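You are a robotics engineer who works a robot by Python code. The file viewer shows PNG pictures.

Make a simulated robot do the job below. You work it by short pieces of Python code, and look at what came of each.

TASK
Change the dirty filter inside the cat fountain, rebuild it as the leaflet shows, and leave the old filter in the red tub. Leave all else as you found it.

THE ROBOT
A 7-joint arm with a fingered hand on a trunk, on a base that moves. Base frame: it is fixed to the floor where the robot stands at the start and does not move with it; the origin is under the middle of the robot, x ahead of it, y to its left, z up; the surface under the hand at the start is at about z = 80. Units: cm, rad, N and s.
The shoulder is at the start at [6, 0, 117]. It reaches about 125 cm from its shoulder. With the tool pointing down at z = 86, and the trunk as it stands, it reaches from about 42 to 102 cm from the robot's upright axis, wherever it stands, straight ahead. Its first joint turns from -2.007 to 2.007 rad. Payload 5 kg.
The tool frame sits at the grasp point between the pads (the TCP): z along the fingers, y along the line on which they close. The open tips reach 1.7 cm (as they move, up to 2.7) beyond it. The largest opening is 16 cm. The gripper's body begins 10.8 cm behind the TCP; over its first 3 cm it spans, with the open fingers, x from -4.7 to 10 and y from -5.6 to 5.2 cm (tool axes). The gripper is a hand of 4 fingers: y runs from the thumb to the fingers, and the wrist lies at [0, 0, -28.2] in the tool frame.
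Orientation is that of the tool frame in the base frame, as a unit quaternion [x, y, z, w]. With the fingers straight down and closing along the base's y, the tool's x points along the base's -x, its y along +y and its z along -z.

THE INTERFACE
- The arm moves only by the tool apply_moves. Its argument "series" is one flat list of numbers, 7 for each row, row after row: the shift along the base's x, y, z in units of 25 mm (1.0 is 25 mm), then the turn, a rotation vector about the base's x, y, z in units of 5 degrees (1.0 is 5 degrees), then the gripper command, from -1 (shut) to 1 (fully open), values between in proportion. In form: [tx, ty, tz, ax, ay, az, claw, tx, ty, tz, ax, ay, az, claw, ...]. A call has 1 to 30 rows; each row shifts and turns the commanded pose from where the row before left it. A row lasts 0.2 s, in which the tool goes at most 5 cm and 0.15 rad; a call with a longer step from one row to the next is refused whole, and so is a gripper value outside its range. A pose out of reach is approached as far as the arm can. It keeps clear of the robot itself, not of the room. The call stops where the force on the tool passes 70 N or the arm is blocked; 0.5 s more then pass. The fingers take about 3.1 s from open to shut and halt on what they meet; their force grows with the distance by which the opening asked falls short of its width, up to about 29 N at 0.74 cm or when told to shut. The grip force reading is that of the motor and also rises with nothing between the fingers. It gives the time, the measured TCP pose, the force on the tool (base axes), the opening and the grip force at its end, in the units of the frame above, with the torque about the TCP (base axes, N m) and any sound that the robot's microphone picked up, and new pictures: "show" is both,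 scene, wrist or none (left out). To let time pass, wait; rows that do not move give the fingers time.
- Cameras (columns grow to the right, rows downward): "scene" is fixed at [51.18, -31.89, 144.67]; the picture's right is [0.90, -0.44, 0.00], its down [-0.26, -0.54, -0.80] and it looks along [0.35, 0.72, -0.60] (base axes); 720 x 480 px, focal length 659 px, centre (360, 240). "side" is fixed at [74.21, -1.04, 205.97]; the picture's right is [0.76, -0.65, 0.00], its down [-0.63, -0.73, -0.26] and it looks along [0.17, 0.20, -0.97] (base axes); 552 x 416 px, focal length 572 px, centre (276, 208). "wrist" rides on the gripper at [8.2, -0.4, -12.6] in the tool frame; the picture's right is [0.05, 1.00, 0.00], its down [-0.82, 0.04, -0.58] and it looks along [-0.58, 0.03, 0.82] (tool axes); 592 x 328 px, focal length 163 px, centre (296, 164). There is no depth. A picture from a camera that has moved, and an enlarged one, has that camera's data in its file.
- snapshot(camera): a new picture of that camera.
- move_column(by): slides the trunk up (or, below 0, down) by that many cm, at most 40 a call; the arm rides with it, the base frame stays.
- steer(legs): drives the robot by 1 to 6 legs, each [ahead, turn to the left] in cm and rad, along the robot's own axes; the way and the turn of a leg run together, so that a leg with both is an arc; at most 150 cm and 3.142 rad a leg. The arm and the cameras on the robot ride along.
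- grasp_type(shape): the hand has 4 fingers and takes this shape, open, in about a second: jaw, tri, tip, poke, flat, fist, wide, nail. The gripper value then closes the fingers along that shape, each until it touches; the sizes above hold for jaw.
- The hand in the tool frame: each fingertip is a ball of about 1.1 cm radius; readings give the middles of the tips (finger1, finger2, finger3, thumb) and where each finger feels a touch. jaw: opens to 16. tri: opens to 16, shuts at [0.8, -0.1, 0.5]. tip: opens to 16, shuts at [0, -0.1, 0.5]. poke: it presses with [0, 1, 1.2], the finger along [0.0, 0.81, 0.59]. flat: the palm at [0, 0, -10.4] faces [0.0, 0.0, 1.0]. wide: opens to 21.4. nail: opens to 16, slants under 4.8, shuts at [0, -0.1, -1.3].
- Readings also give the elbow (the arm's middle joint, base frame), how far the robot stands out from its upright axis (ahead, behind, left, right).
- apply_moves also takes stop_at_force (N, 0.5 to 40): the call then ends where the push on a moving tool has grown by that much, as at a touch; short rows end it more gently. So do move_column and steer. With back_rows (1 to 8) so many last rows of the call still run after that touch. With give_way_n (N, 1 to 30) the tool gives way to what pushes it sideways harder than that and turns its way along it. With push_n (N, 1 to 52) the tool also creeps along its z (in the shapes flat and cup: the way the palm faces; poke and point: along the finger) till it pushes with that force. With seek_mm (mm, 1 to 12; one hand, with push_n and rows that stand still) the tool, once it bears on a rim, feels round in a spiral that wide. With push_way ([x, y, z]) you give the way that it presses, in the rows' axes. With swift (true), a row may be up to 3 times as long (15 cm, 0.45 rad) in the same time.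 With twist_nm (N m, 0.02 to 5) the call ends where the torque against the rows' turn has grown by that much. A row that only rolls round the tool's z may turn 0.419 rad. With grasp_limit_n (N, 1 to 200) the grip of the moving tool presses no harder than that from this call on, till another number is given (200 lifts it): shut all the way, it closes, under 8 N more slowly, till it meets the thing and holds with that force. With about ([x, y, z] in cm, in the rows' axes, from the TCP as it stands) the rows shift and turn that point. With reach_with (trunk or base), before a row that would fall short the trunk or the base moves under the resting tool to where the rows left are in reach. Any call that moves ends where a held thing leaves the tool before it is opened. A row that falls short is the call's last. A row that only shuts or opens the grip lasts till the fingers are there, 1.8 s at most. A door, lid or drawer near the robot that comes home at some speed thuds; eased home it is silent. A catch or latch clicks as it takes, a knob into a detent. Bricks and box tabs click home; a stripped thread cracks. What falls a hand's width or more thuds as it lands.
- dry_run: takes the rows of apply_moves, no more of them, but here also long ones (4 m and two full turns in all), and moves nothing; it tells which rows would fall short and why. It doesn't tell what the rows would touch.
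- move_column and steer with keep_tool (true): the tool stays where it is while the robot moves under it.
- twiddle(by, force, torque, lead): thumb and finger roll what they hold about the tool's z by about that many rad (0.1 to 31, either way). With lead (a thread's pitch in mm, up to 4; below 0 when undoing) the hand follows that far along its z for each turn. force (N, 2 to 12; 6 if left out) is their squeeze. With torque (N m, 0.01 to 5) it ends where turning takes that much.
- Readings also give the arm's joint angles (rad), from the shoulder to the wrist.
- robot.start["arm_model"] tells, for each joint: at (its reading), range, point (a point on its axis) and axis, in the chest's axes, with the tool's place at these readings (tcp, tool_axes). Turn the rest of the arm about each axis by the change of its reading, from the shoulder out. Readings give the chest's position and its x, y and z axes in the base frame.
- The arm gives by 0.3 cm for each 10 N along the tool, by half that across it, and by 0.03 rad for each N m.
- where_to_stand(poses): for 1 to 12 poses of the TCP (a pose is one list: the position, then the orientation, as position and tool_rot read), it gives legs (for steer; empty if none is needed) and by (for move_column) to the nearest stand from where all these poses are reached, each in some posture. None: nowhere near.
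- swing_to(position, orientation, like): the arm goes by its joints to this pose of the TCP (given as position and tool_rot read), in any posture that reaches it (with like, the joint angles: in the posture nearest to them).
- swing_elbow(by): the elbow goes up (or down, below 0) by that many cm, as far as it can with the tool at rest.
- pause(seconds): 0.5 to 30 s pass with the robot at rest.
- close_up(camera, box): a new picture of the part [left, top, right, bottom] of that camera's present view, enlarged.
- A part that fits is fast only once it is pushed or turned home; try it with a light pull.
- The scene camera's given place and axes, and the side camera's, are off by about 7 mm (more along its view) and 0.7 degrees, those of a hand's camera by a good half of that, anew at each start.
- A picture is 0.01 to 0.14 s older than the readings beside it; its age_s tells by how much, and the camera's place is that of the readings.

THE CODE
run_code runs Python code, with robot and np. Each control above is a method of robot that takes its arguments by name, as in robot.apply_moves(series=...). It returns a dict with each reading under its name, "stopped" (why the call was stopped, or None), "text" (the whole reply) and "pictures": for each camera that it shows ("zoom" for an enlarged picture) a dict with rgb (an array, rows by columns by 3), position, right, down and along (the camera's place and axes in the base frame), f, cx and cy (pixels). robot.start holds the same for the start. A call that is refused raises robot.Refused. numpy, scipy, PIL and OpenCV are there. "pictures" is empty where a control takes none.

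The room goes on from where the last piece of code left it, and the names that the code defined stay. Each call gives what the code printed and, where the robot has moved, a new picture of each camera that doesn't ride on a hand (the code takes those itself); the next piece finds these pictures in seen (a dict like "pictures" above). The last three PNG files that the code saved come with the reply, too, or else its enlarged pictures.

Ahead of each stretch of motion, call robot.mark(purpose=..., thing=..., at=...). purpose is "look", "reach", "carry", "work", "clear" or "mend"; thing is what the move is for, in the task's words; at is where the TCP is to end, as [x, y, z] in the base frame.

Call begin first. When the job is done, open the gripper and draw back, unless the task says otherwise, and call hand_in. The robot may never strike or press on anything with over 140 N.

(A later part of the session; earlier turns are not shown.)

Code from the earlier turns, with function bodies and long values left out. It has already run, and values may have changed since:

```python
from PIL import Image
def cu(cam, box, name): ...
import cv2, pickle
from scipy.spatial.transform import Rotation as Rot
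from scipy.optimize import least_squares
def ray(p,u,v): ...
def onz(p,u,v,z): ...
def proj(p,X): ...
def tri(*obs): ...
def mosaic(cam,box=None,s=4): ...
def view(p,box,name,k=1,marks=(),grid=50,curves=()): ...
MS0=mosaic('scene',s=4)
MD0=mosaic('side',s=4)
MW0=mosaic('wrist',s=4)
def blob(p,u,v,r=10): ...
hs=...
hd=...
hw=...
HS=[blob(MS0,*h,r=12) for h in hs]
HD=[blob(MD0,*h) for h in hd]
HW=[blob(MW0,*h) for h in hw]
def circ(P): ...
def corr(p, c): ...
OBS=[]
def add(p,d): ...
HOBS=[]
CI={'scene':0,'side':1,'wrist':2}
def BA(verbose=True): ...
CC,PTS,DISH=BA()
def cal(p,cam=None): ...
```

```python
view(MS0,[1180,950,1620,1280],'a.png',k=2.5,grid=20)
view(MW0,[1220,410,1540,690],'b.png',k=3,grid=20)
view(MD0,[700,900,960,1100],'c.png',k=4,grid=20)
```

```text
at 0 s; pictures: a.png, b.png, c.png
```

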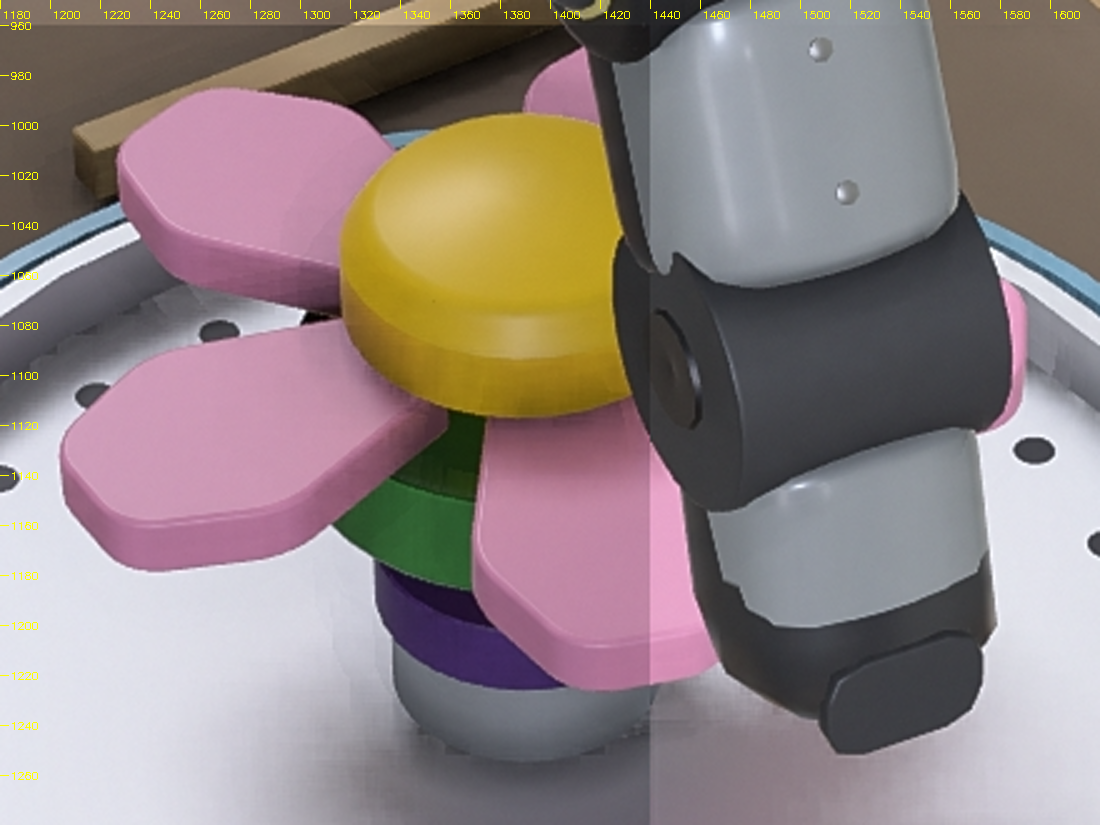

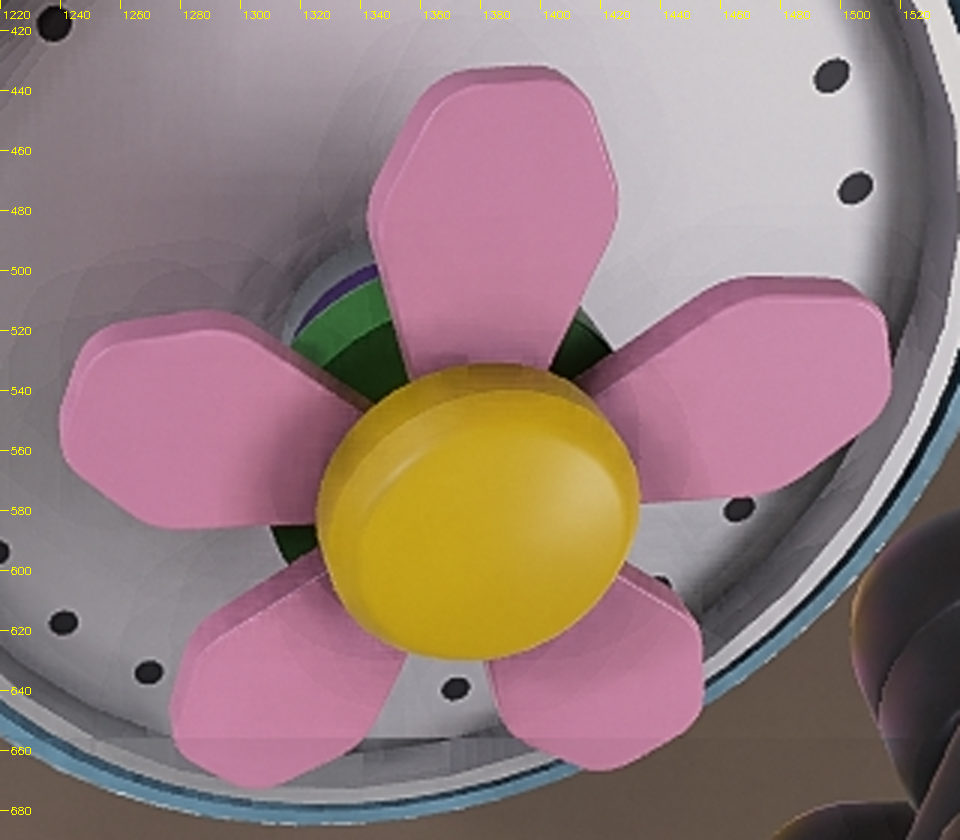

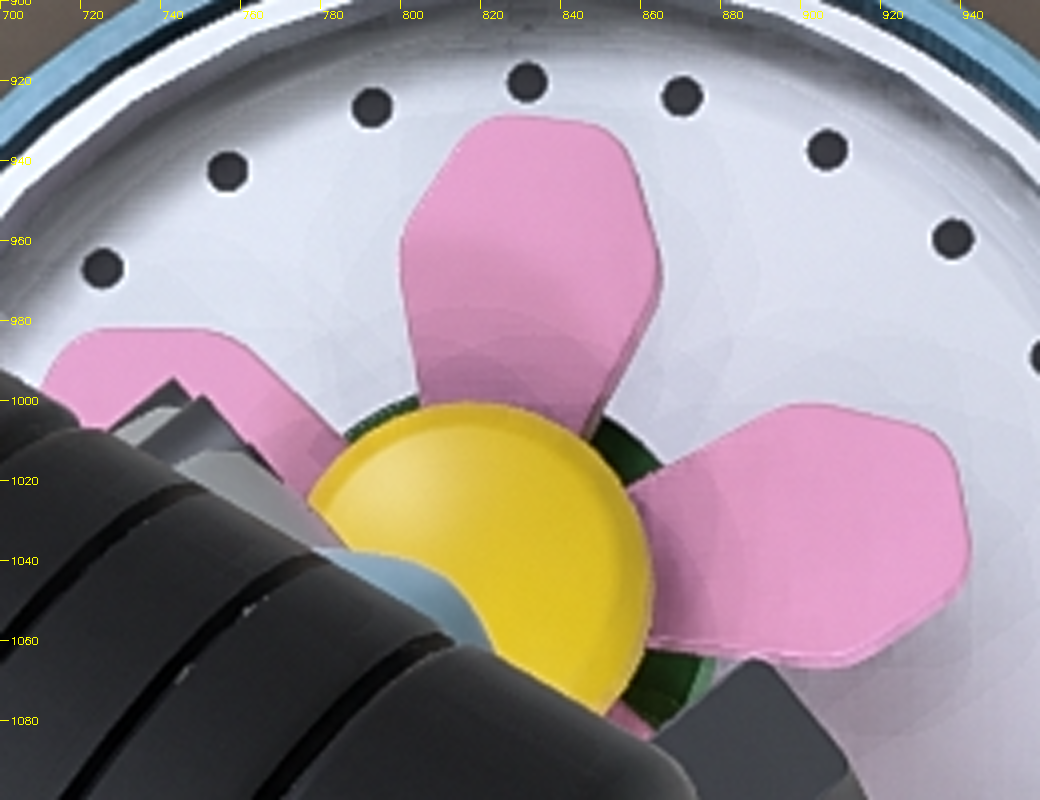

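```python
def side_r(p,u,v,c):
    o,d=ray(p,u,v);t=((np.array(c[:2])-o[:2])@d[:2])/(d[:2]@d[:2]);X=o+t*d
    return round(float(np.linalg.norm(X[:2]-c[:2])),2),round(float(X[2]),2)
def front_z(p,u,v,c,r,back=False):
    o,d=ray(p,u,v);e=o[:2]-np.array(c[:2]);a=d[:2]@d[:2];b=2*e@d[:2];cc=e@e-r*r
    t=(-b+(1 if back else -1)*np.sqrt(b*b-4*a*cc))/(2*a);return round(float((o+t*d)[2]),2)
def ring(c,r,z,n=90):
    a=np.linspace(0,2*np.pi,n);return np.c_[c[0]+r*np.cos(a),c[1]+r*np.sin(a),np.full(n,z)]
s_,d_,w_=cal(MS0),cal(MD0),cal(MW0);c=DISH[:2]
f=lambda x,y:(1180+x/2.5,950+y/2.5)
g=lambda x,y:(1220+x/3,410+y/3)
h=lambda x,y:(700+x/4,900+y/4)
for n,sp,fr in [('cap',(341,270),[(530,417),(530,357)]),('collar',(377,595),[(530,690),(490,621)]),('boss',(393,670),[(530,760)])]:
    r,z=side_r(s_,*f(*sp),c);print(n,r,z,[front_z(s_,*f(*q),c,r) for q in fr])
print('hub r',side_r(w_,*g(270,527),c))
print('hub',[front_z(s_,*f(*q),c,2.4) for q in[(470,588),(470,502)]])
print('petal tips top')
print(tri((s_,*f(92,487)),(w_,*g(503,82))))
print(tri((s_,*f(605,647)),(w_,*g(68,398))))
print(tri((s_,*f(140,127)),(w_,*g(882,340))))
for z in (95.0,):
  for n,p,pts in[('d',d_,[h(*q) for q in[(545,116),(485,117),(610,130),(402,255),(660,275),(420,395),(955,490),(940,430),(970,570),(800,404),(845,660)]]),('w',w_,[g(*q) for q in[(503,82),(68,398),(882,340),(213,772),(652,745)]])]:
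    for q in pts:
        X=onz(p,*q,z);print(n,round(np.hypot(*(X[:2]-c)),2),round(np.degrees(np.arctan2(X[1]-c[1],X[0]-c[0])),1))
print('bowl',side_r(s_,1063,1225,c),side_r(s_,1717,1225,c),'dish',side_r(s_,1089,1215,c),side_r(s_,1691,1215,c),'bottom',side_r(s_,1086,1420,c))
print('bowl bottom z',front_z(s_,1390,1629,c,10.0),'rim',front_z(s_,1390,1428,c,9.8),'dish rim',front_z(s_,1390,1411,c,9.2))
```

```text
cap 2.18 95.51 [94.96, 95.88]
collar 1.86 90.3 [90.33, 91.42]
boss 1.69 89.03 [89.01]
hub r (2.79, 93.91)
hub [92.4, 93.76]
petal tips top
(array([70.16, 21.64, 94.91]), [0.03, 0.03])
(array([74.52, 16.5 , 95.08]), [0.21, 0.21])
(array([73.35, 27.75, 94.89]), [0.03, 0.03])
d 6.01 43.2
d 5.96 50.3
d 5.99 35.3
d 4.35 63.3
d 4.52 21.2
d 2.59 66.4
d 5.97 -27.8
d 5.99 -20.4
d 6.04 -37.4
d 4.57 -9.2
d 4.6 -50.3
w 6.11 -171.4
w 6.15 -102.7
w 5.89 118.5
w 5.88 -30.4
w 5.73 43.2
bowl (10.14, 90.36) (10.15, 90.05) dish (9.33, 90.52) (9.33, 90.24) bottom (10.1, 81.78)
bowl bottom z 81.43 rim 89.94 dish rim 89.99
at 0 s; pictures: none, as the robot has not moved
```

```python
R0=Rot.from_quat([0,1,0,0])
def Ry(deg): return Rot.from_euler('z',deg,degrees=True)*R0
ST={'r':robot.start,'g':16.0}
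def pose(): return np.array(ST['r']['position'],float),Rot.from_quat(ST['r']['tool_rot'])
def brief(r):
    ST['r']=r
    e=(Rot.from_quat(r['tool_rot'])*R0.inv()).as_rotvec()
    print('t',r['t'],'stop',r['stopped'],'pos',r['position'],'rot',np.degrees(e).round(2),'F',r['wrist_force'],'T',r['torque'],'gap',r['finger_gap'],'gf',r['grasp_force'])
    extra={k:v for k,v in r.items() if k not in robot.start and k!='pictures'}
    if extra: print('   ',extra)
    return r
def plan(wps,v=3.0,w=0.12,acc=1.0,blend=3.0,vend=None):
    p,R=pose();P=[p];Rs=[R];G=[ST['g']]
    for q in wps:
        P.append(np.array(q[0],float));Rs.append(Rs[-1] if q[1] is None else (q[1] if isinstance(q[1],Rot) else Ry(q[1])));G.append(G[-1] if len(q)<3 or q[2] is None else q[2])
    X=np.array([np.r_[P[i],(Rs[i]*R.inv()).as_rotvec()*v/w,G[i]] for i in range(len(P))])
    nrm=lambda d:max(np.linalg.norm(d[:3]),np.linalg.norm(d[3:6]),abs(d[6])*v/1.0,1e-6)
    pts=[X[0]]
    for i in range(1,len(X)-1):
        a,b=X[i-1]-X[i],X[i+1]-X[i];ka=min(blend/max(np.linalg.norm(a[:3]),1e-6),.5);kb=min(blend/max(np.linalg.norm(b[:3]),1e-6),.5)
        for t in np.linspace(0,1,12): pts.append(X[i]+(1-t)**2*ka*a+t*t*kb*b)
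    pts.append(X[-1]);pts=np.array(pts)
    s=np.r_[0,np.cumsum([nrm(d) for d in np.diff(pts,axis=0)])];L=s[-1]
    ss=np.linspace(0,L,2001);mid=(ss[1:]+ss[:-1])/2
    vv=np.minimum(v,np.minimum(np.sqrt(2*acc*mid),np.sqrt(2*(vend or acc)*(L-mid))))
    tt=np.r_[0,np.cumsum(np.diff(ss)/vv)];n=max(1,int(np.ceil(tt[-1])))
    sk=np.interp(np.linspace(0,tt[-1],n+1),tt,ss)
    Y=np.array([np.interp(sk,s,pts[:,j]) for j in range(7)]).T
    rows=[]
    for k in range(1,n+1):
        dr=(Rot.from_rotvec(Y[k,3:6]*w/v)*Rot.from_rotvec(Y[k-1,3:6]*w/v).inv()).as_rotvec()
        rows.append([*((Y[k,:3]-Y[k-1,:3])/2.5),*(np.degrees(dr)/5),float(np.clip(Y[k,6]/8-1,-1,1))])
    return rows
def run(rows,**kw):
    for i in range(0,len(rows),30):
        r=robot.apply_moves(series=[float(x) for row in rows[i:i+30] for x in row],**kw)
        ST['g']=(rows[i:i+30][-1][6]+1)*8;brief(r)
        if r['stopped']: break
    return r
def go(wps,v=3.0,w=0.12,acc=1.0,blend=3.0,vend=None,**kw): return run(plan(wps,v,w,acc,blend,vend),**kw)
def row(d=(0,0,0),g=None,rot=(0,0,0)): return [d[0]/2.5,d[1]/2.5,d[2]/2.5,rot[0]/5,rot[1]/5,rot[2]/5,(ST['g'] if g is None else g)/8-1]
tgt=[76.1,22.25,100.5]
robot.mark(purpose='reach',thing='flower on the cat fountain',at=tgt)
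r=go([([75.2,20.8,104.5],-8.5,14.3),(tgt,-10.5,13.6)],v=2.5)
print(r['text'])
MW1=mosaic('wrist',s=4);MS1=mosaic('scene',[1000/4,700/4,1800/4,1500/4],s=4)
view(MW1,[400,0,2000,900],'a.png',k=0.8,grid=100)
```

```text
t 2.1 stop None pos [76.18, 22.28, 100.46] rot [ -0.11   0.11 -10.55] F [0.1, -0.9, 0.5] T [0.0, 0.02, -0.02] gap 13.4 gf 0.1
    {"joints allow a turn about the tool's z of": [4.712, -2.618]}
t: 2.1
position: [76.18, 22.28, 100.46]
tool_rot: [0.092, 0.996, -0.001, -0.001]
wrist_force: [0.1, -0.9, 0.5]
torque: [0.0, 0.02, -0.02]
finger_gap: 13.4
grasp_force: 0.1
shape: jaw
fingertips: [[2.92, 7.31, 0.75], [0.05, 7.32, 0.72], [-2.98, 7.27, 0.72], [-0.04, -7.28, 0.67]]
joint angles: [-0.147, 0.684, 0.236, 1.553, -0.187, 0.929, -0.942]
elbow: [40.35, 6.13, 153.0]
joints allow a turn about the tool's z of: [4.712, -2.618]
trunk travel left (down, up): [-52.5, 46.5]
robot x, y, heading: [0.31, -0.13, 0.002]
stands out: [82.8, 31.0, 35.0, 35.0]
chest position: [0.07, 0.05, 117.03]
chest axes: [[1.0, 0.0, -0.0001], [0.0, 1.0, -0.0002], [0.0001, 0.0002, 1.0]]
at 2 s; pictures: scene, side, a.png
```

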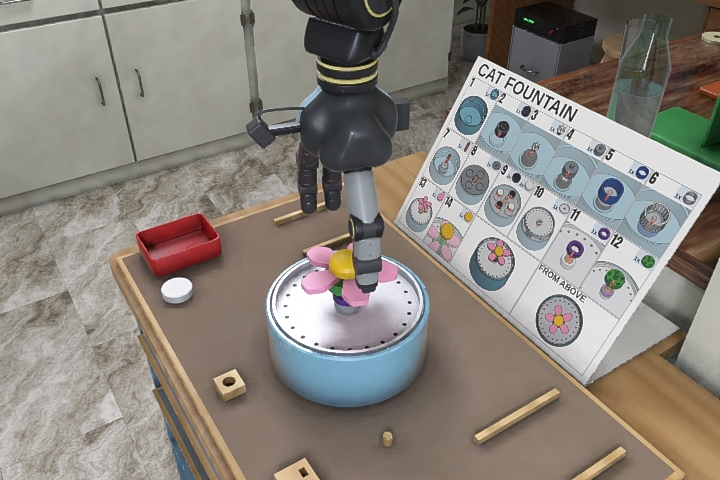

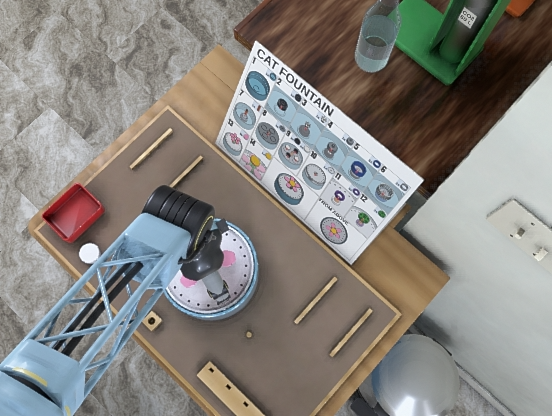

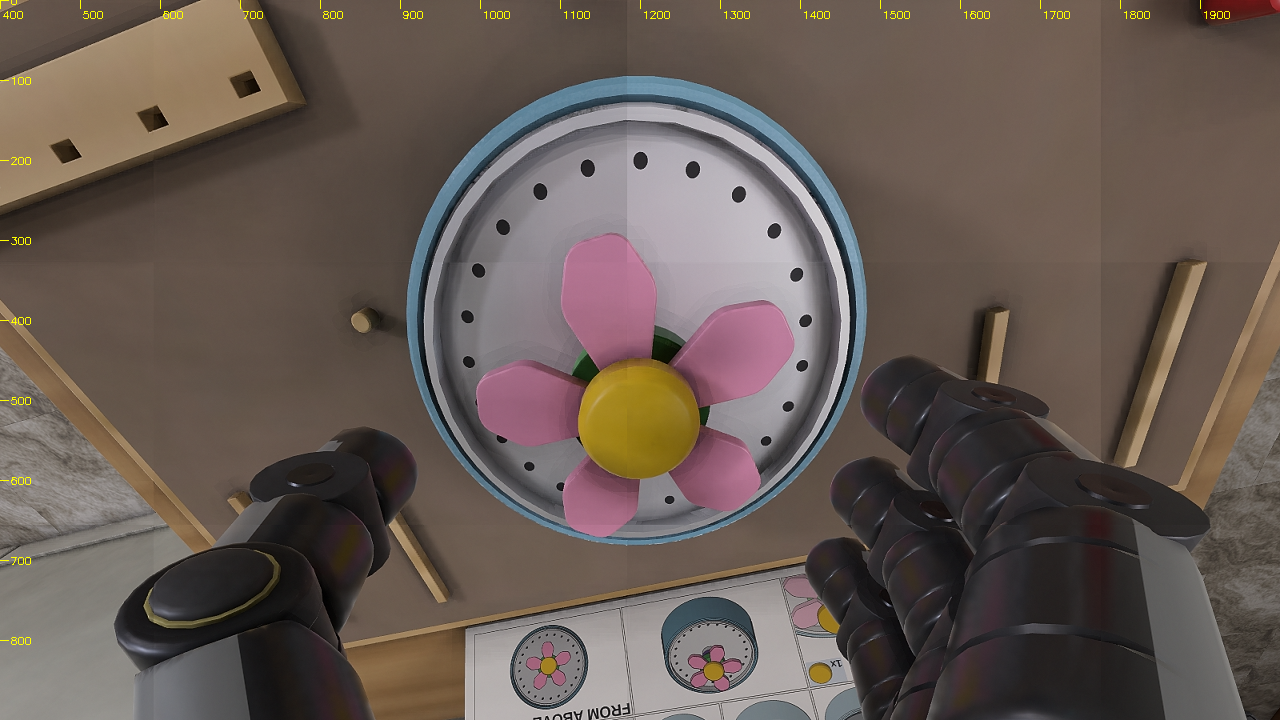

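```python
def add_holes(m,r=12,centre=None,tol=5):
    q=cal(m);D_=DISH if centre is None else centre;out=[]
    g=m['rgb'].astype(float).mean(2)
    for k in range(24):
        a=D_[4]+np.radians(15*k);u,v=proj(q,[D_[0]+D_[3]*np.cos(a),D_[1]+D_[3]*np.sin(a),D_[2]])
        try: uu,vv=blob(m,u,v,r)
        except Exception: continue
        out.append((k,u,v,uu,vv))
    return out
o=add_holes(MW1,r=16)
for q in o: print(q[0],np.round(q[1:],1),np.round([q[3]-q[1],q[4]-q[2]],1))
def tips_curves(p,r,rad=1.1):
    P=np.array(r['position']);R=Rot.from_quat(r['tool_rot']);cs=[]
    for t in r['fingertips']:
        X=P+R.apply(t);d=X-p['position'];L=np.linalg.norm(d);d/=L
        a=np.cross(d,[1,.3,.2]);a/=np.linalg.norm(a);b=np.cross(d,a);th=np.linspace(0,2*np.pi,50)
        cs.append(proj(p,X+rad*(np.outer(np.cos(th),a)+np.outer(np.sin(th),b))))
    return cs
view(MW1,[650,380,1700,800],'a.png',k=1.3,curves=tips_curves(cal(MW1),ST['r']),marks=[(*proj(cal(MW1),v),k) for k,v in PTS.items()])
view(MS1,[1100-MS1['x0']*4,650-MS1['y0']*4,1650-MS1['x0']*4,1250-MS1['y0']*4],'b.png',k=1.5,curves=tips_curves(cal(MS1),ST['r']))
view(MS0,[1000,650,1650,1300],'c.png',k=1.3,curves=tips_curves(cal(MS0),robot.start))
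R1=ST['r']
```

```text
0 [1234.5  627.8 1237.   624.9] [ 2.5 -2.9]
1 [1278.5  613.4 1274.   635.1] [-4.4 21.8]
2 [1319.   589.1 1298.   572.8] [-21.1 -16.3]
3 [1354.2  555.2 1357.7  551.3] [ 3.5 -4. ]
4 [1381.6  512.5 1385.2  508.2] [ 3.5 -4.3]
5 [1398.7  462.4 1402.8  457.3] [ 4.  -5.1]
6 [1402.8  407.  1407.   401.2] [ 4.2 -5.8]
7 [1391.6  350.  1395.9  343.4] [ 4.3 -6.5]
8 [1363.8  296.1 1367.9  288.7] [ 4.1 -7.3]
9 [1319.8  251.  1323.6  243.1] [ 3.8 -7.9]
10 [1262.8  220.6 1266.1  212.2] [ 3.3 -8.4]
11 [1198.   209.2 1200.8  200.8] [ 2.7 -8.4]
12 [1132.8  218.5 1134.7  210.3] [ 1.9 -8.2]
13 [1074.2  247.2 1075.5  239.6] [ 1.3 -7.5]
14 [1028.1  291.  1028.8  284.2] [ 0.7 -6.8]
15 [997.7 344.2 998.1 338.2] [ 0.4 -6. ]
16 [984.  401.2 984.4 396. ] [ 0.5 -5.1]
17 [985.7 456.9 986.2 452.5] [ 0.5 -4.4]
18 [1000.8  507.7  995.4  503.5] [-5.4 -4.2]
19 [1026.6  551.2 1026.9  549.4] [ 0.3 -1.8]
20 [1060.6  586.  1061.6  583.1] [ 1.1 -2.9]
21 [1100.3  611.3 1100.6  608.2] [ 0.3 -3.1]
22 [1143.7  626.8 1159.9  601.8] [ 16.1 -24.9]
23 [1189.   632.3 1186.5  609.1] [ -2.6 -23.1]
at 2 s; pictures: a.png, b.png, c.png
```

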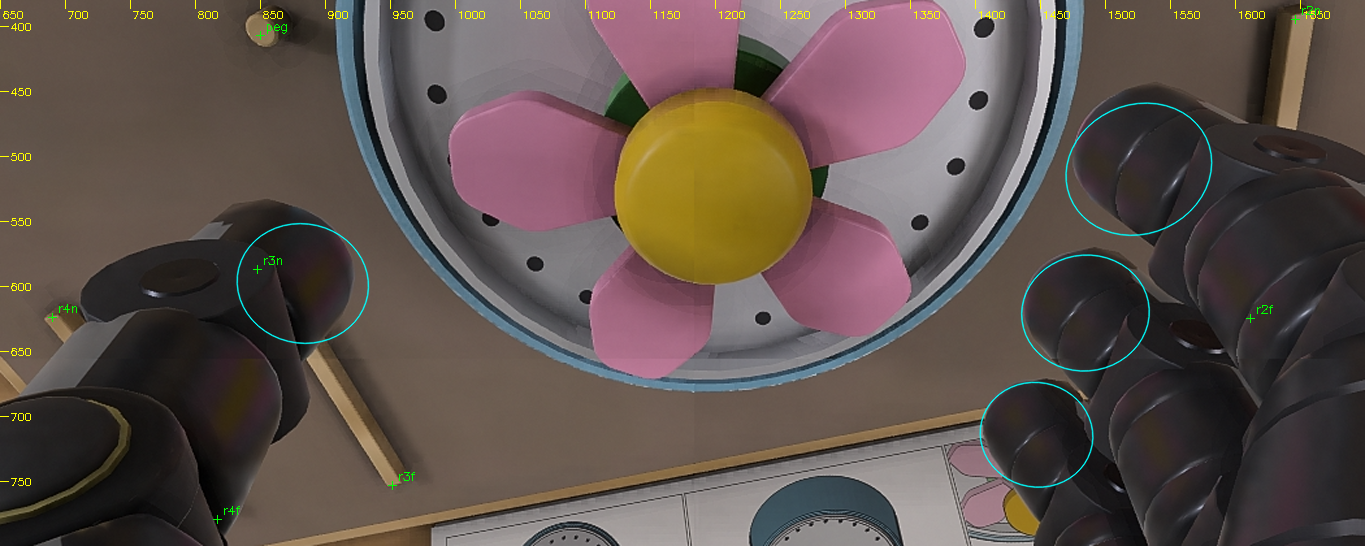

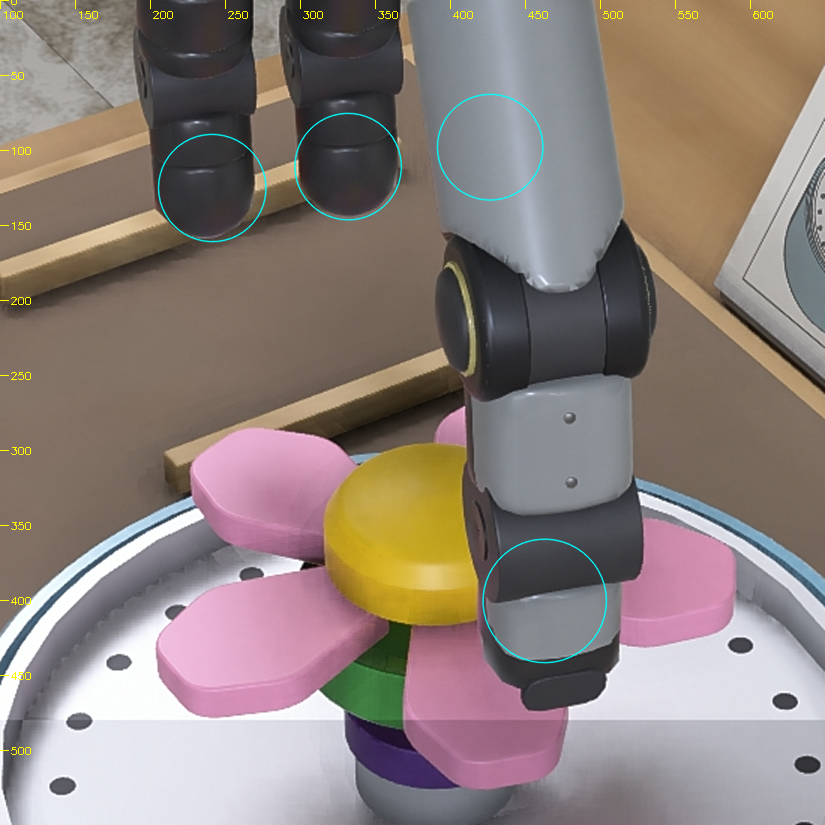

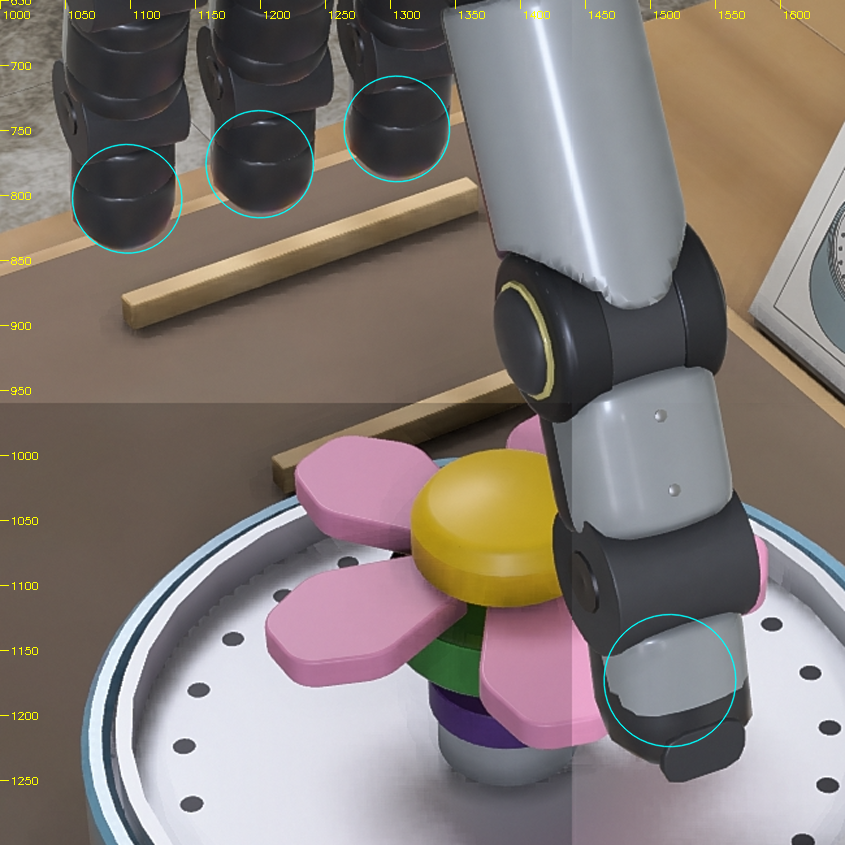

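```python
for q in o:
    if q[0] in (0,3,4,5,6,7,8,9,10,11,12,13,14,15,16,17,20): HOBS.append((MW1,q[0],q[3],q[4]))
add(MW1,dict(peg=(853,402),k1=(706,105),k2=(591,148),k3=(482,189),kA=(758,128),r2n=(1648,389),r1n=(1892,328),r3f=(953,750)))
FOBS=[]
def tipw(r,i): return np.array(r['position'])+Rot.from_quat(r['tool_rot']).apply(r['fingertips'][i])
for i,uv in enumerate([(1095,802),(1201,775),(1307,749)]): FOBS.append((MS0,tipw(robot.start,i),*uv,3))
for i,uv in enumerate([(235,124),(332,110)]): FOBS.append((MS1,tipw(R1,i),*uv,3))
for i,uv in enumerate([(1530,499),(1487,615),(1448,712),(870,585)]): FOBS.append((MW1,tipw(R1,i),*uv,6))
def BA(verbose=True):
    names=sorted({o[1] for o in OBS}); grp=lambda n: n[0] if n[0] in 'bkr' else n
    gs=sorted({grp(n) for n in names})
    wp={}
    for o in OBS+HOBS:
        if o[0]['cam']=='wrist': wp.setdefault(id(o[0]),len(wp))
    x0=list(CC.ravel())+list(DISH)+[82.5]*len(gs)
    for n in names:
        o=[o for o in OBS if o[1]==n][0]; x0+=list(onz(o[0],o[2],o[3],82.5)[:2])
    n0=len(x0);x0+=[0.]*6*len(wp)
    def unpack(x):
        zs=dict(zip(gs,x[23:23+len(gs)])); xy=x[23+len(gs):n0].reshape(-1,2)
        return {n:np.array([*xy[i],zs[grp(n)]]) for i,n in enumerate(names)}
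    def res(x):
        C=x[:18].reshape(3,6);E=x[n0:].reshape(-1,6);pts=unpack(x);r=[];cache={}
        def cp(p):
            if id(p) not in cache: cache[id(p)]=corr(p,C[CI[p['cam']]]+(E[wp[id(p)]] if id(p) in wp else 0))
            return cache[id(p)]
        for p,n,u,v in OBS: r+=list((proj(cp(p),pts[n])-[u,v])/1.2)
        for p,k,u,v in HOBS:
            a=x[22]+np.radians(15*k); r+=list((proj(cp(p),[x[18]+x[21]*np.cos(a),x[19]+x[21]*np.sin(a),x[20]])-[u,v])/0.5)
        for p,X,u,v,sg in FOBS: r+=list((proj(corr(p,C[CI[p['cam']]]),X)-[u,v])/sg)
        sg=np.array([[.4,.4,.7,.007,.007,.007]]*2+[[.22,.22,.35,.004,.004,.004]])
        return np.r_[r,(C/sg).ravel(),(E/[.05,.05,.05,.002,.002,.002]).ravel()]
    s=least_squares(res,x0,loss='soft_l1',f_scale=2,x_scale='jac')
    C=s.x[:18].reshape(3,6);pts=unpack(s.x)
    cov=np.linalg.inv(s.jac.T@s.jac)
    if verbose:
        np.set_printoptions(suppress=True,linewidth=150)
        print('rms',np.sqrt((s.fun**2).mean()),'max',abs(s.fun).max());print(C.round(4));print(s.x[n0:].reshape(-1,6).round(4));print('dish',s.x[18:23].round(3),'sd',np.sqrt(np.diag(cov))[18:23].round(3))
        for n in names: print(n,pts[n].round(2),end='; ')
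    return C,pts,s.x[18:23]
CC,PTS,DISH=BA()
s_,d_,w_=cal(MS0),cal(MD0),cal(MW0);c=DISH[:2]
print()
for n,sp,fr in [('cap',(341,270),[(530,417),(530,357)]),('collar',(377,595),[(530,690),(490,621)]),('boss',(393,670),[(530,760)])]:
    r,z=side_r(s_,*f(*sp),c);print(n,r,z,[front_z(s_,*f(*q),c,r) for q in fr])
print(tri((s_,*f(92,487)),(w_,*g(503,82))),tri((s_,*f(140,127)),(w_,*g(882,340))))
X=tri((s_,*f(92,487)),(w_,*g(503,82)))[0]
print('petal r',np.hypot(*(X[:2]-c)),'bottom z',front_z(s_,*f(595,689),c,5.95),'top z',front_z(s_,*f(595,647),c,5.95))
print('bowl',side_r(s_,1063,1225,c),'bottom z',front_z(s_,1390,1629,c,side_r(s_,1086,1420,c)[0]))
view(MW1,[650,380,1700,800],'a.png',k=1.3,curves=tips_curves(cal(MW1),ST['r']))
```

```text
rms 0.4808863560692295 max 2.022807713904212
[[ 0.0231  0.4261 -0.9617 -0.0017  0.0036 -0.003 ]
 [-0.0266 -0.0775  1.416   0.0023 -0.0001 -0.0034]
 [ 0.1526  0.1678  0.2569 -0.0068  0.0063  0.0009]]
[[ 0.0325 -0.0374 -0.052   0.0008  0.0009 -0.0007]
 [-0.0209 -0.0001  0.0408 -0.0011  0.0004  0.0009]]
dish [76.264 22.722 88.894  7.77   0.12 ] sd [0.066 0.092 0.135 0.04  0.003]
bA [58.57 24.04 82.44]; bB [61.49 24.38 82.44]; bC [61.85 21.48 82.44]; bD [58.93 21.09 82.44]; bH [60.18 22.76 82.44]; fil [58.57 42.98 82.48]; k1 [63.62  6.87 82.79]; k2 [64.2   2.02 82.79]; k3 [64.79 -2.81 82.79]; k4 [65.36 -7.64 82.79]; k5 [ 65.95 -12.48  82.79]; kA [64.42  8.4  82.79]; kB [60.7   8.   82.79]; peg [74.06  7.44 82.31]; r1f [89.88 54.79 81.95]; r1n [77.08 53.23 81.95]; r2f [91.05 44.96 81.95]; r2n [78.28 43.39 81.95]; r3f [95.94  4.53 81.95]; r3n [83.19  3.03 81.95]; r4f [97.15 -5.35 81.95]; r4n [84.31 -6.84 81.95]; tc [51.88 55.76 80.88]; 
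cap 2.18 95.38 [94.84, 95.76]
collar 1.86 90.18 [90.22, 91.31]
boss 1.68 88.91 [88.89]
(array([70.31, 21.72, 94.89]), [0.02, 0.02]) (array([73.45, 27.77, 94.91]), [0.08, 0.08])
petal r 6.037875150663837 bottom z 93.96 top z 94.6
bowl (10.11, 90.24) bottom z 81.46
at 2 s; pictures: a.png
```

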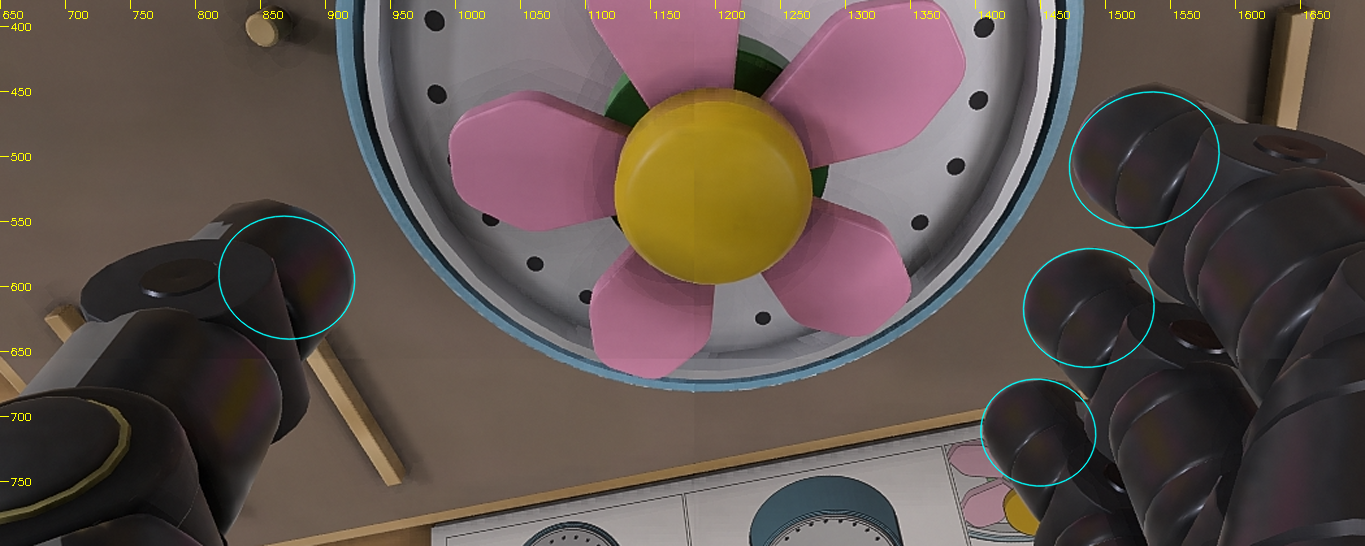

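```python
def petal(c,ang,z):
    o=np.array([(2.3,-1.0),(4.2,-1.6),(5.97,-.8),(5.97,.8),(4.2,1.6),(2.3,1.0)]);a=np.radians(ang)
    return np.c_[c[0]+o[:,0]*np.cos(a)-o[:,1]*np.sin(a),c[1]+o[:,0]*np.sin(a)+o[:,1]*np.cos(a),np.full(6,z)]
view(MW1,[960,260,1440,700],'a.png',k=2,curves=[proj(cal(MW1),petal(c,-100.5+72*k,94.85)) for k in range(5)])
FG=np.array([76.19,22.35,95.1])
robot.mark(purpose='reach',thing='flower on the cat fountain',at=list(FG))
r=go([(FG,-10.5)],v=2.0,acc=0.8)
print(r['fingertips'])
r=run([row(g=12.6),row(g=12.0),row(g=11.7),row(g=11.7),row(g=11.7)],grasp_limit_n=12)
print(r['text'])
MW2=mosaic('wrist',[220,40,370,200],s=4)
Image.fromarray(MW2['rgb']).save('b.png')
cu('scene',[290,235,410,325],'c.png');
```

```text
t 3.8 stop None pos [76.27, 22.31, 95.07] rot [  0.     0.11 -10.55] F [-0.3, -0.3, -0.3] T [0.05, 0.04, 0.01] gap 13.6 gf 0.1
    {"joints allow a turn about the tool's z of": [4.712, -2.618]}
[[3.05, 7.89, 0.68], [0.03, 7.8, 0.75], [-2.98, 7.77, 0.68], [0.02, -8.14, 0.34]]
t 6.7 stop None pos [76.25, 22.32, 95.08] rot [  0.     0.11 -10.44] F [0.5, 0.9, 0.2] T [0.02, 0.01, 0.01] gap 11.48 gf 0.0
    {'mean force': [-0.05, -0.27, -0.05], "joints allow a turn about the tool's z of": [4.712, -2.618]}
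t: 6.7
position: [76.25, 22.32, 95.08]
tool_rot: [0.091, 0.996, 0.0, -0.001]
wrist_force: [0.5, 0.9, 0.2]
mean force: [-0.05, -0.27, -0.05]
torque: [0.02, 0.01, 0.01]
finger_gap: 11.48
grasp_force: 0.0
shape: jaw
fingertips: [[3.03, 6.93, 0.6], [0.02, 6.94, 0.63], [-3.03, 6.96, 0.55], [0.06, -7.23, 0.42]]
joint angles: [-0.155, 0.747, 0.223, 1.574, -0.204, 0.846, -0.929]
elbow: [42.33, 6.89, 150.57]
joints allow a turn about the tool's z of: [4.712, -2.618]
trunk travel left (down, up): [-52.5, 46.5]
robot x, y, heading: [0.31, -0.13, 0.002]
stands out: [82.9, 31.0, 35.0, 35.0]
chest position: [0.07, 0.05, 117.03]
chest axes: [[1.0, 0.0, -0.0001], [0.0, 1.0, -0.0002], [0.0001, 0.0002, 1.0]]
c.png (480, 720, 3) 3516.8 413.3 26.7
at 7 s; pictures: scene, side, a.png, b.png, c.png
```

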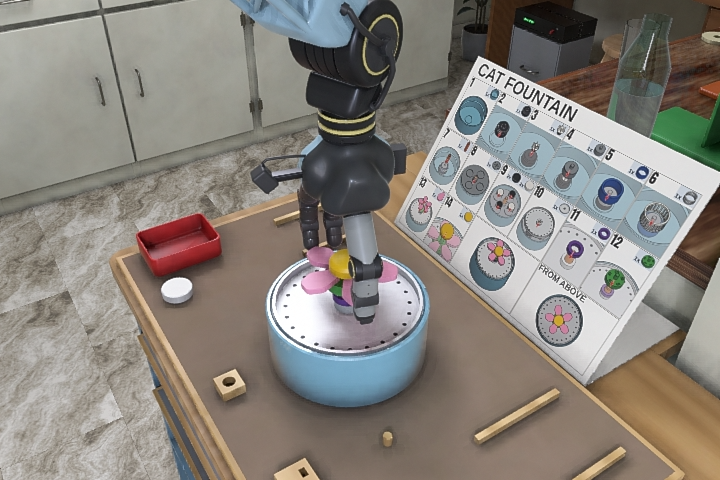

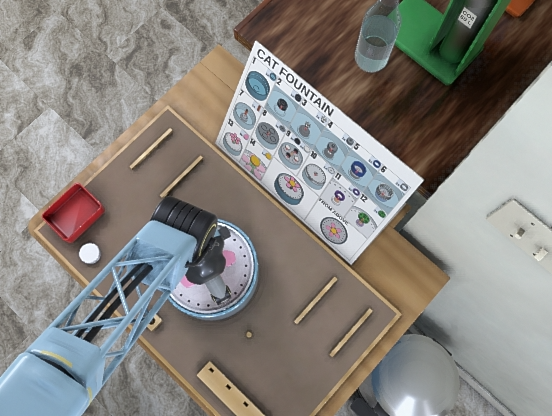

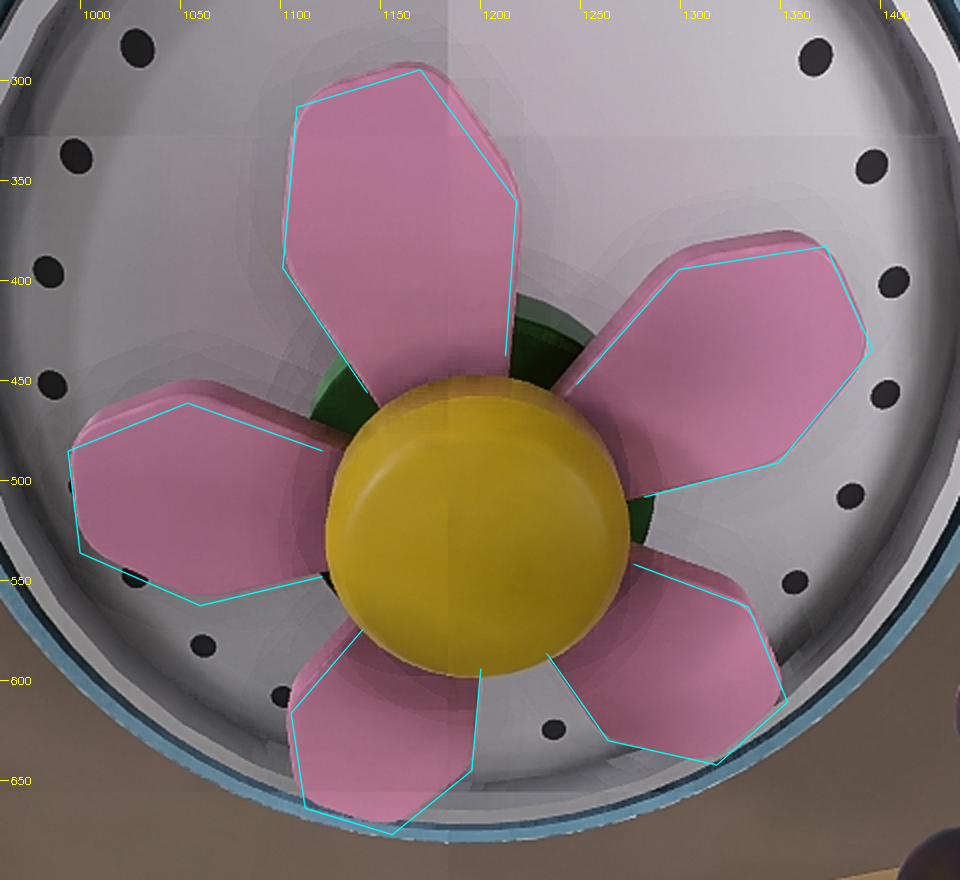

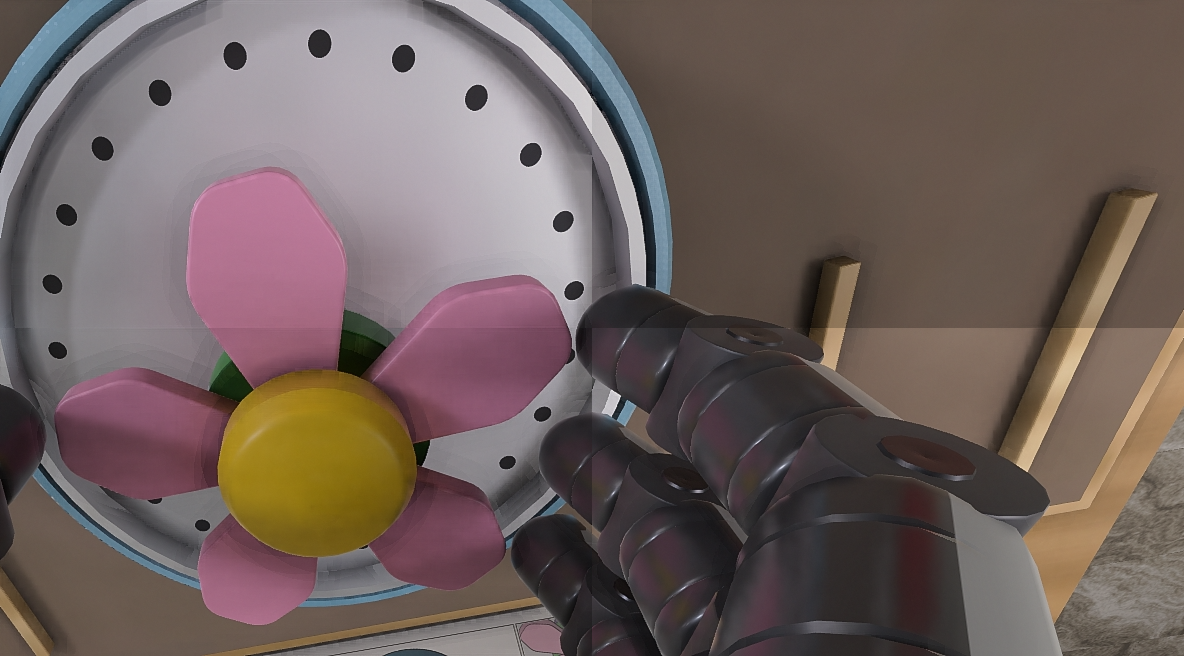

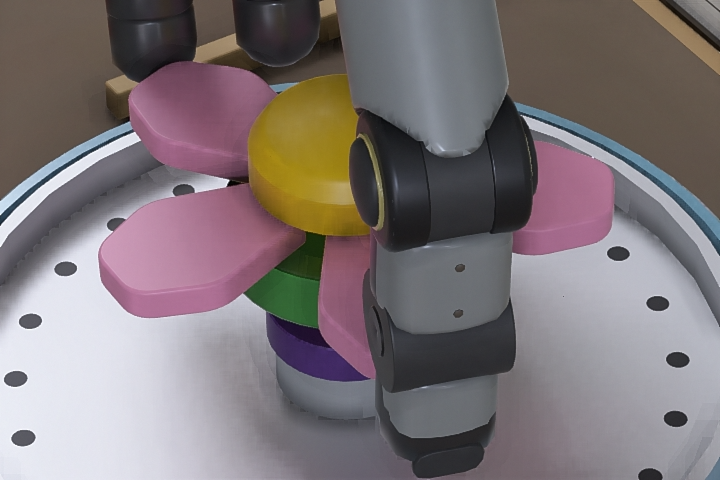

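```python
r=run([row((0,0,-0.22),g=11.2),row(g=10.6),row(g=10.4),row(g=10.4),row(g=10.4),row(g=10.4)],grasp_limit_n=12)
print(r['text'])
MW2=mosaic('wrist',[150,40,440,200],s=4)
Image.fromarray(MW2['rgb']).save('b.png')
Sg=cu('scene',[290,235,410,325],'c.png');
```

```text
t 9.0 stop None pos [76.29, 22.26, 94.97] rot [  0.34   0.   -10.55] F [-0.9, 1.2, 0.4] T [0.0, 0.0, 0.0] gap 10.54 gf 0.1
    {'mean force': [-0.08, -0.16, 0.79], 'touch': [[2.93, 5.51, 0.56], None, [-2.93, 5.45, 0.63], [0.0, -5.59, 0.4]], "joints allow a turn about the tool's z of": [4.712, -2.618]}
t: 9.0
position: [76.29, 22.26, 94.97]
tool_rot: [0.092, 0.996, 0.003, 0.0]
wrist_force: [-0.9, 1.2, 0.4]
mean force: [-0.08, -0.16, 0.79]
torque: [0.0, 0.0, 0.0]
finger_gap: 10.54
grasp_force: 0.1
shape: jaw
fingertips: [[2.96, 6.44, 0.64], [-0.06, 6.33, 0.63], [-2.96, 6.44, 0.61], [-0.02, -6.7, 0.41]]
touch: [[2.93, 5.51, 0.56], -, [-2.93, 5.45, 0.63], [0.0, -5.59, 0.4]]
joint angles: [-0.152, 0.747, 0.227, 1.58, -0.202, 0.836, -0.932]
elbow: [42.63, 6.46, 150.43]
joints allow a turn about the tool's z of: [4.712, -2.618]
trunk travel left (down, up): [-52.5, 46.5]
robot x, y, heading: [0.31, -0.13, 0.002]
stands out: [82.9, 31.0, 35.0, 35.0]
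chest position: [0.07, 0.05, 117.03]
chest axes: [[1.0, 0.0001, -0.0001], [-0.0001, 1.0, -0.0002], [0.0001, 0.0002, 1.0]]
c.png (480, 720, 3) 3516.8 413.3 26.7
at 9 s; pictures: scene, side, b.png, c.png
```

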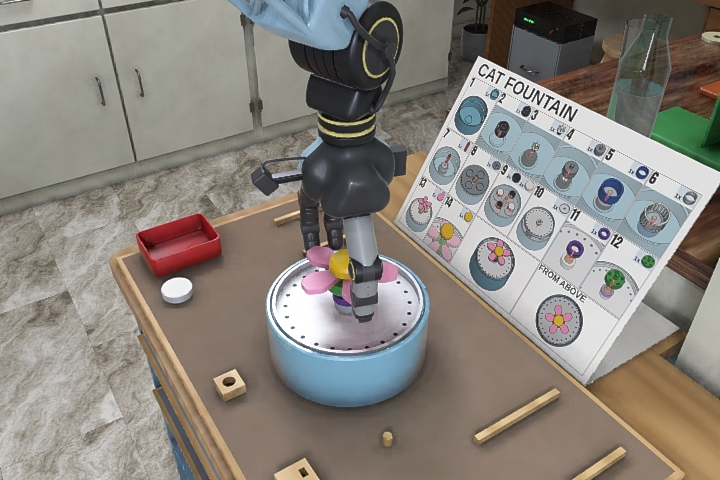

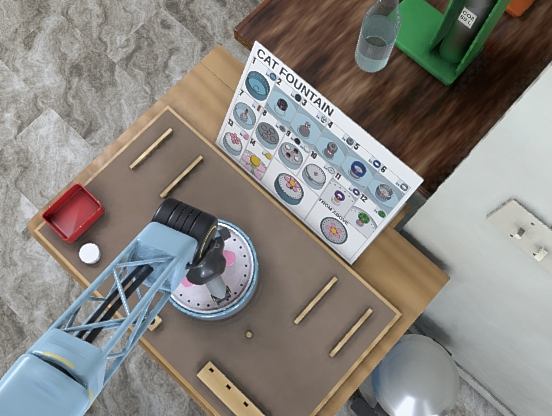

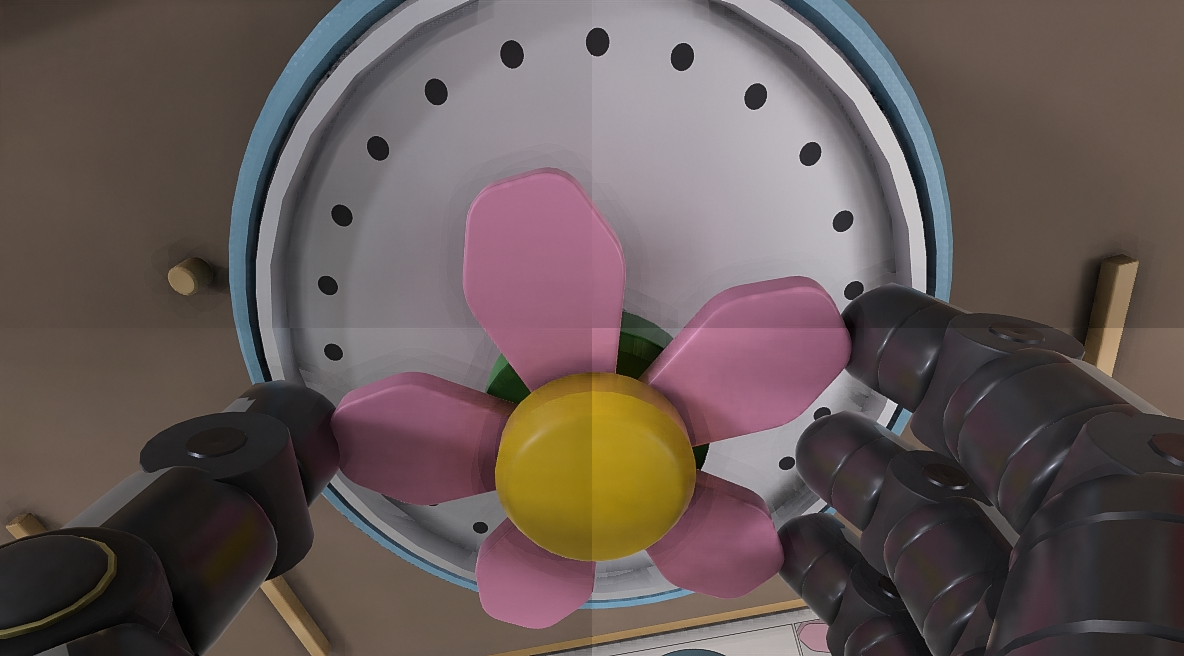

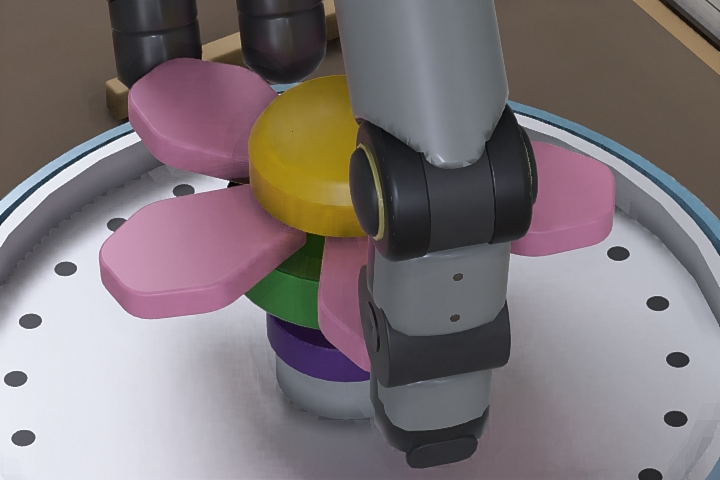

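```python
r=run([row(g=9.9),row(g=9.8),row(g=9.8),row(g=9.8)],grasp_limit_n=10)
print(r['fingertips'])
RG=r
MW2=mosaic('wrist',[150,40,440,200],s=4)
Image.fromarray(MW2['rgb']).save('a.png')
Sg=cu('scene',[290,235,410,325],'b.png');
```

```text
t 11.1 stop None pos [76.29, 22.23, 95.0] rot [  0.23   0.   -10.55] F [0.2, -1.1, 0.9] T [-0.04, 0.0, 0.01] gap 10.2 gf 10.0
    {'mean force': [-0.3, -0.17, 1.02], 'touch': [[2.96, 5.58, 0.65], None, [-2.87, 5.48, 0.62], [0.04, -5.47, 0.35]], "joints allow a turn about the tool's z of": [4.712, -2.618]}
[[2.96, 6.44, 0.64], [-0.07, 5.72, 0.69], [-2.96, 6.44, 0.61], [-0.05, -6.41, 0.39]]
b.png (480, 720, 3) 3516.8 413.3 26.7
at 11 s; pictures: scene, side, a.png, b.png
```

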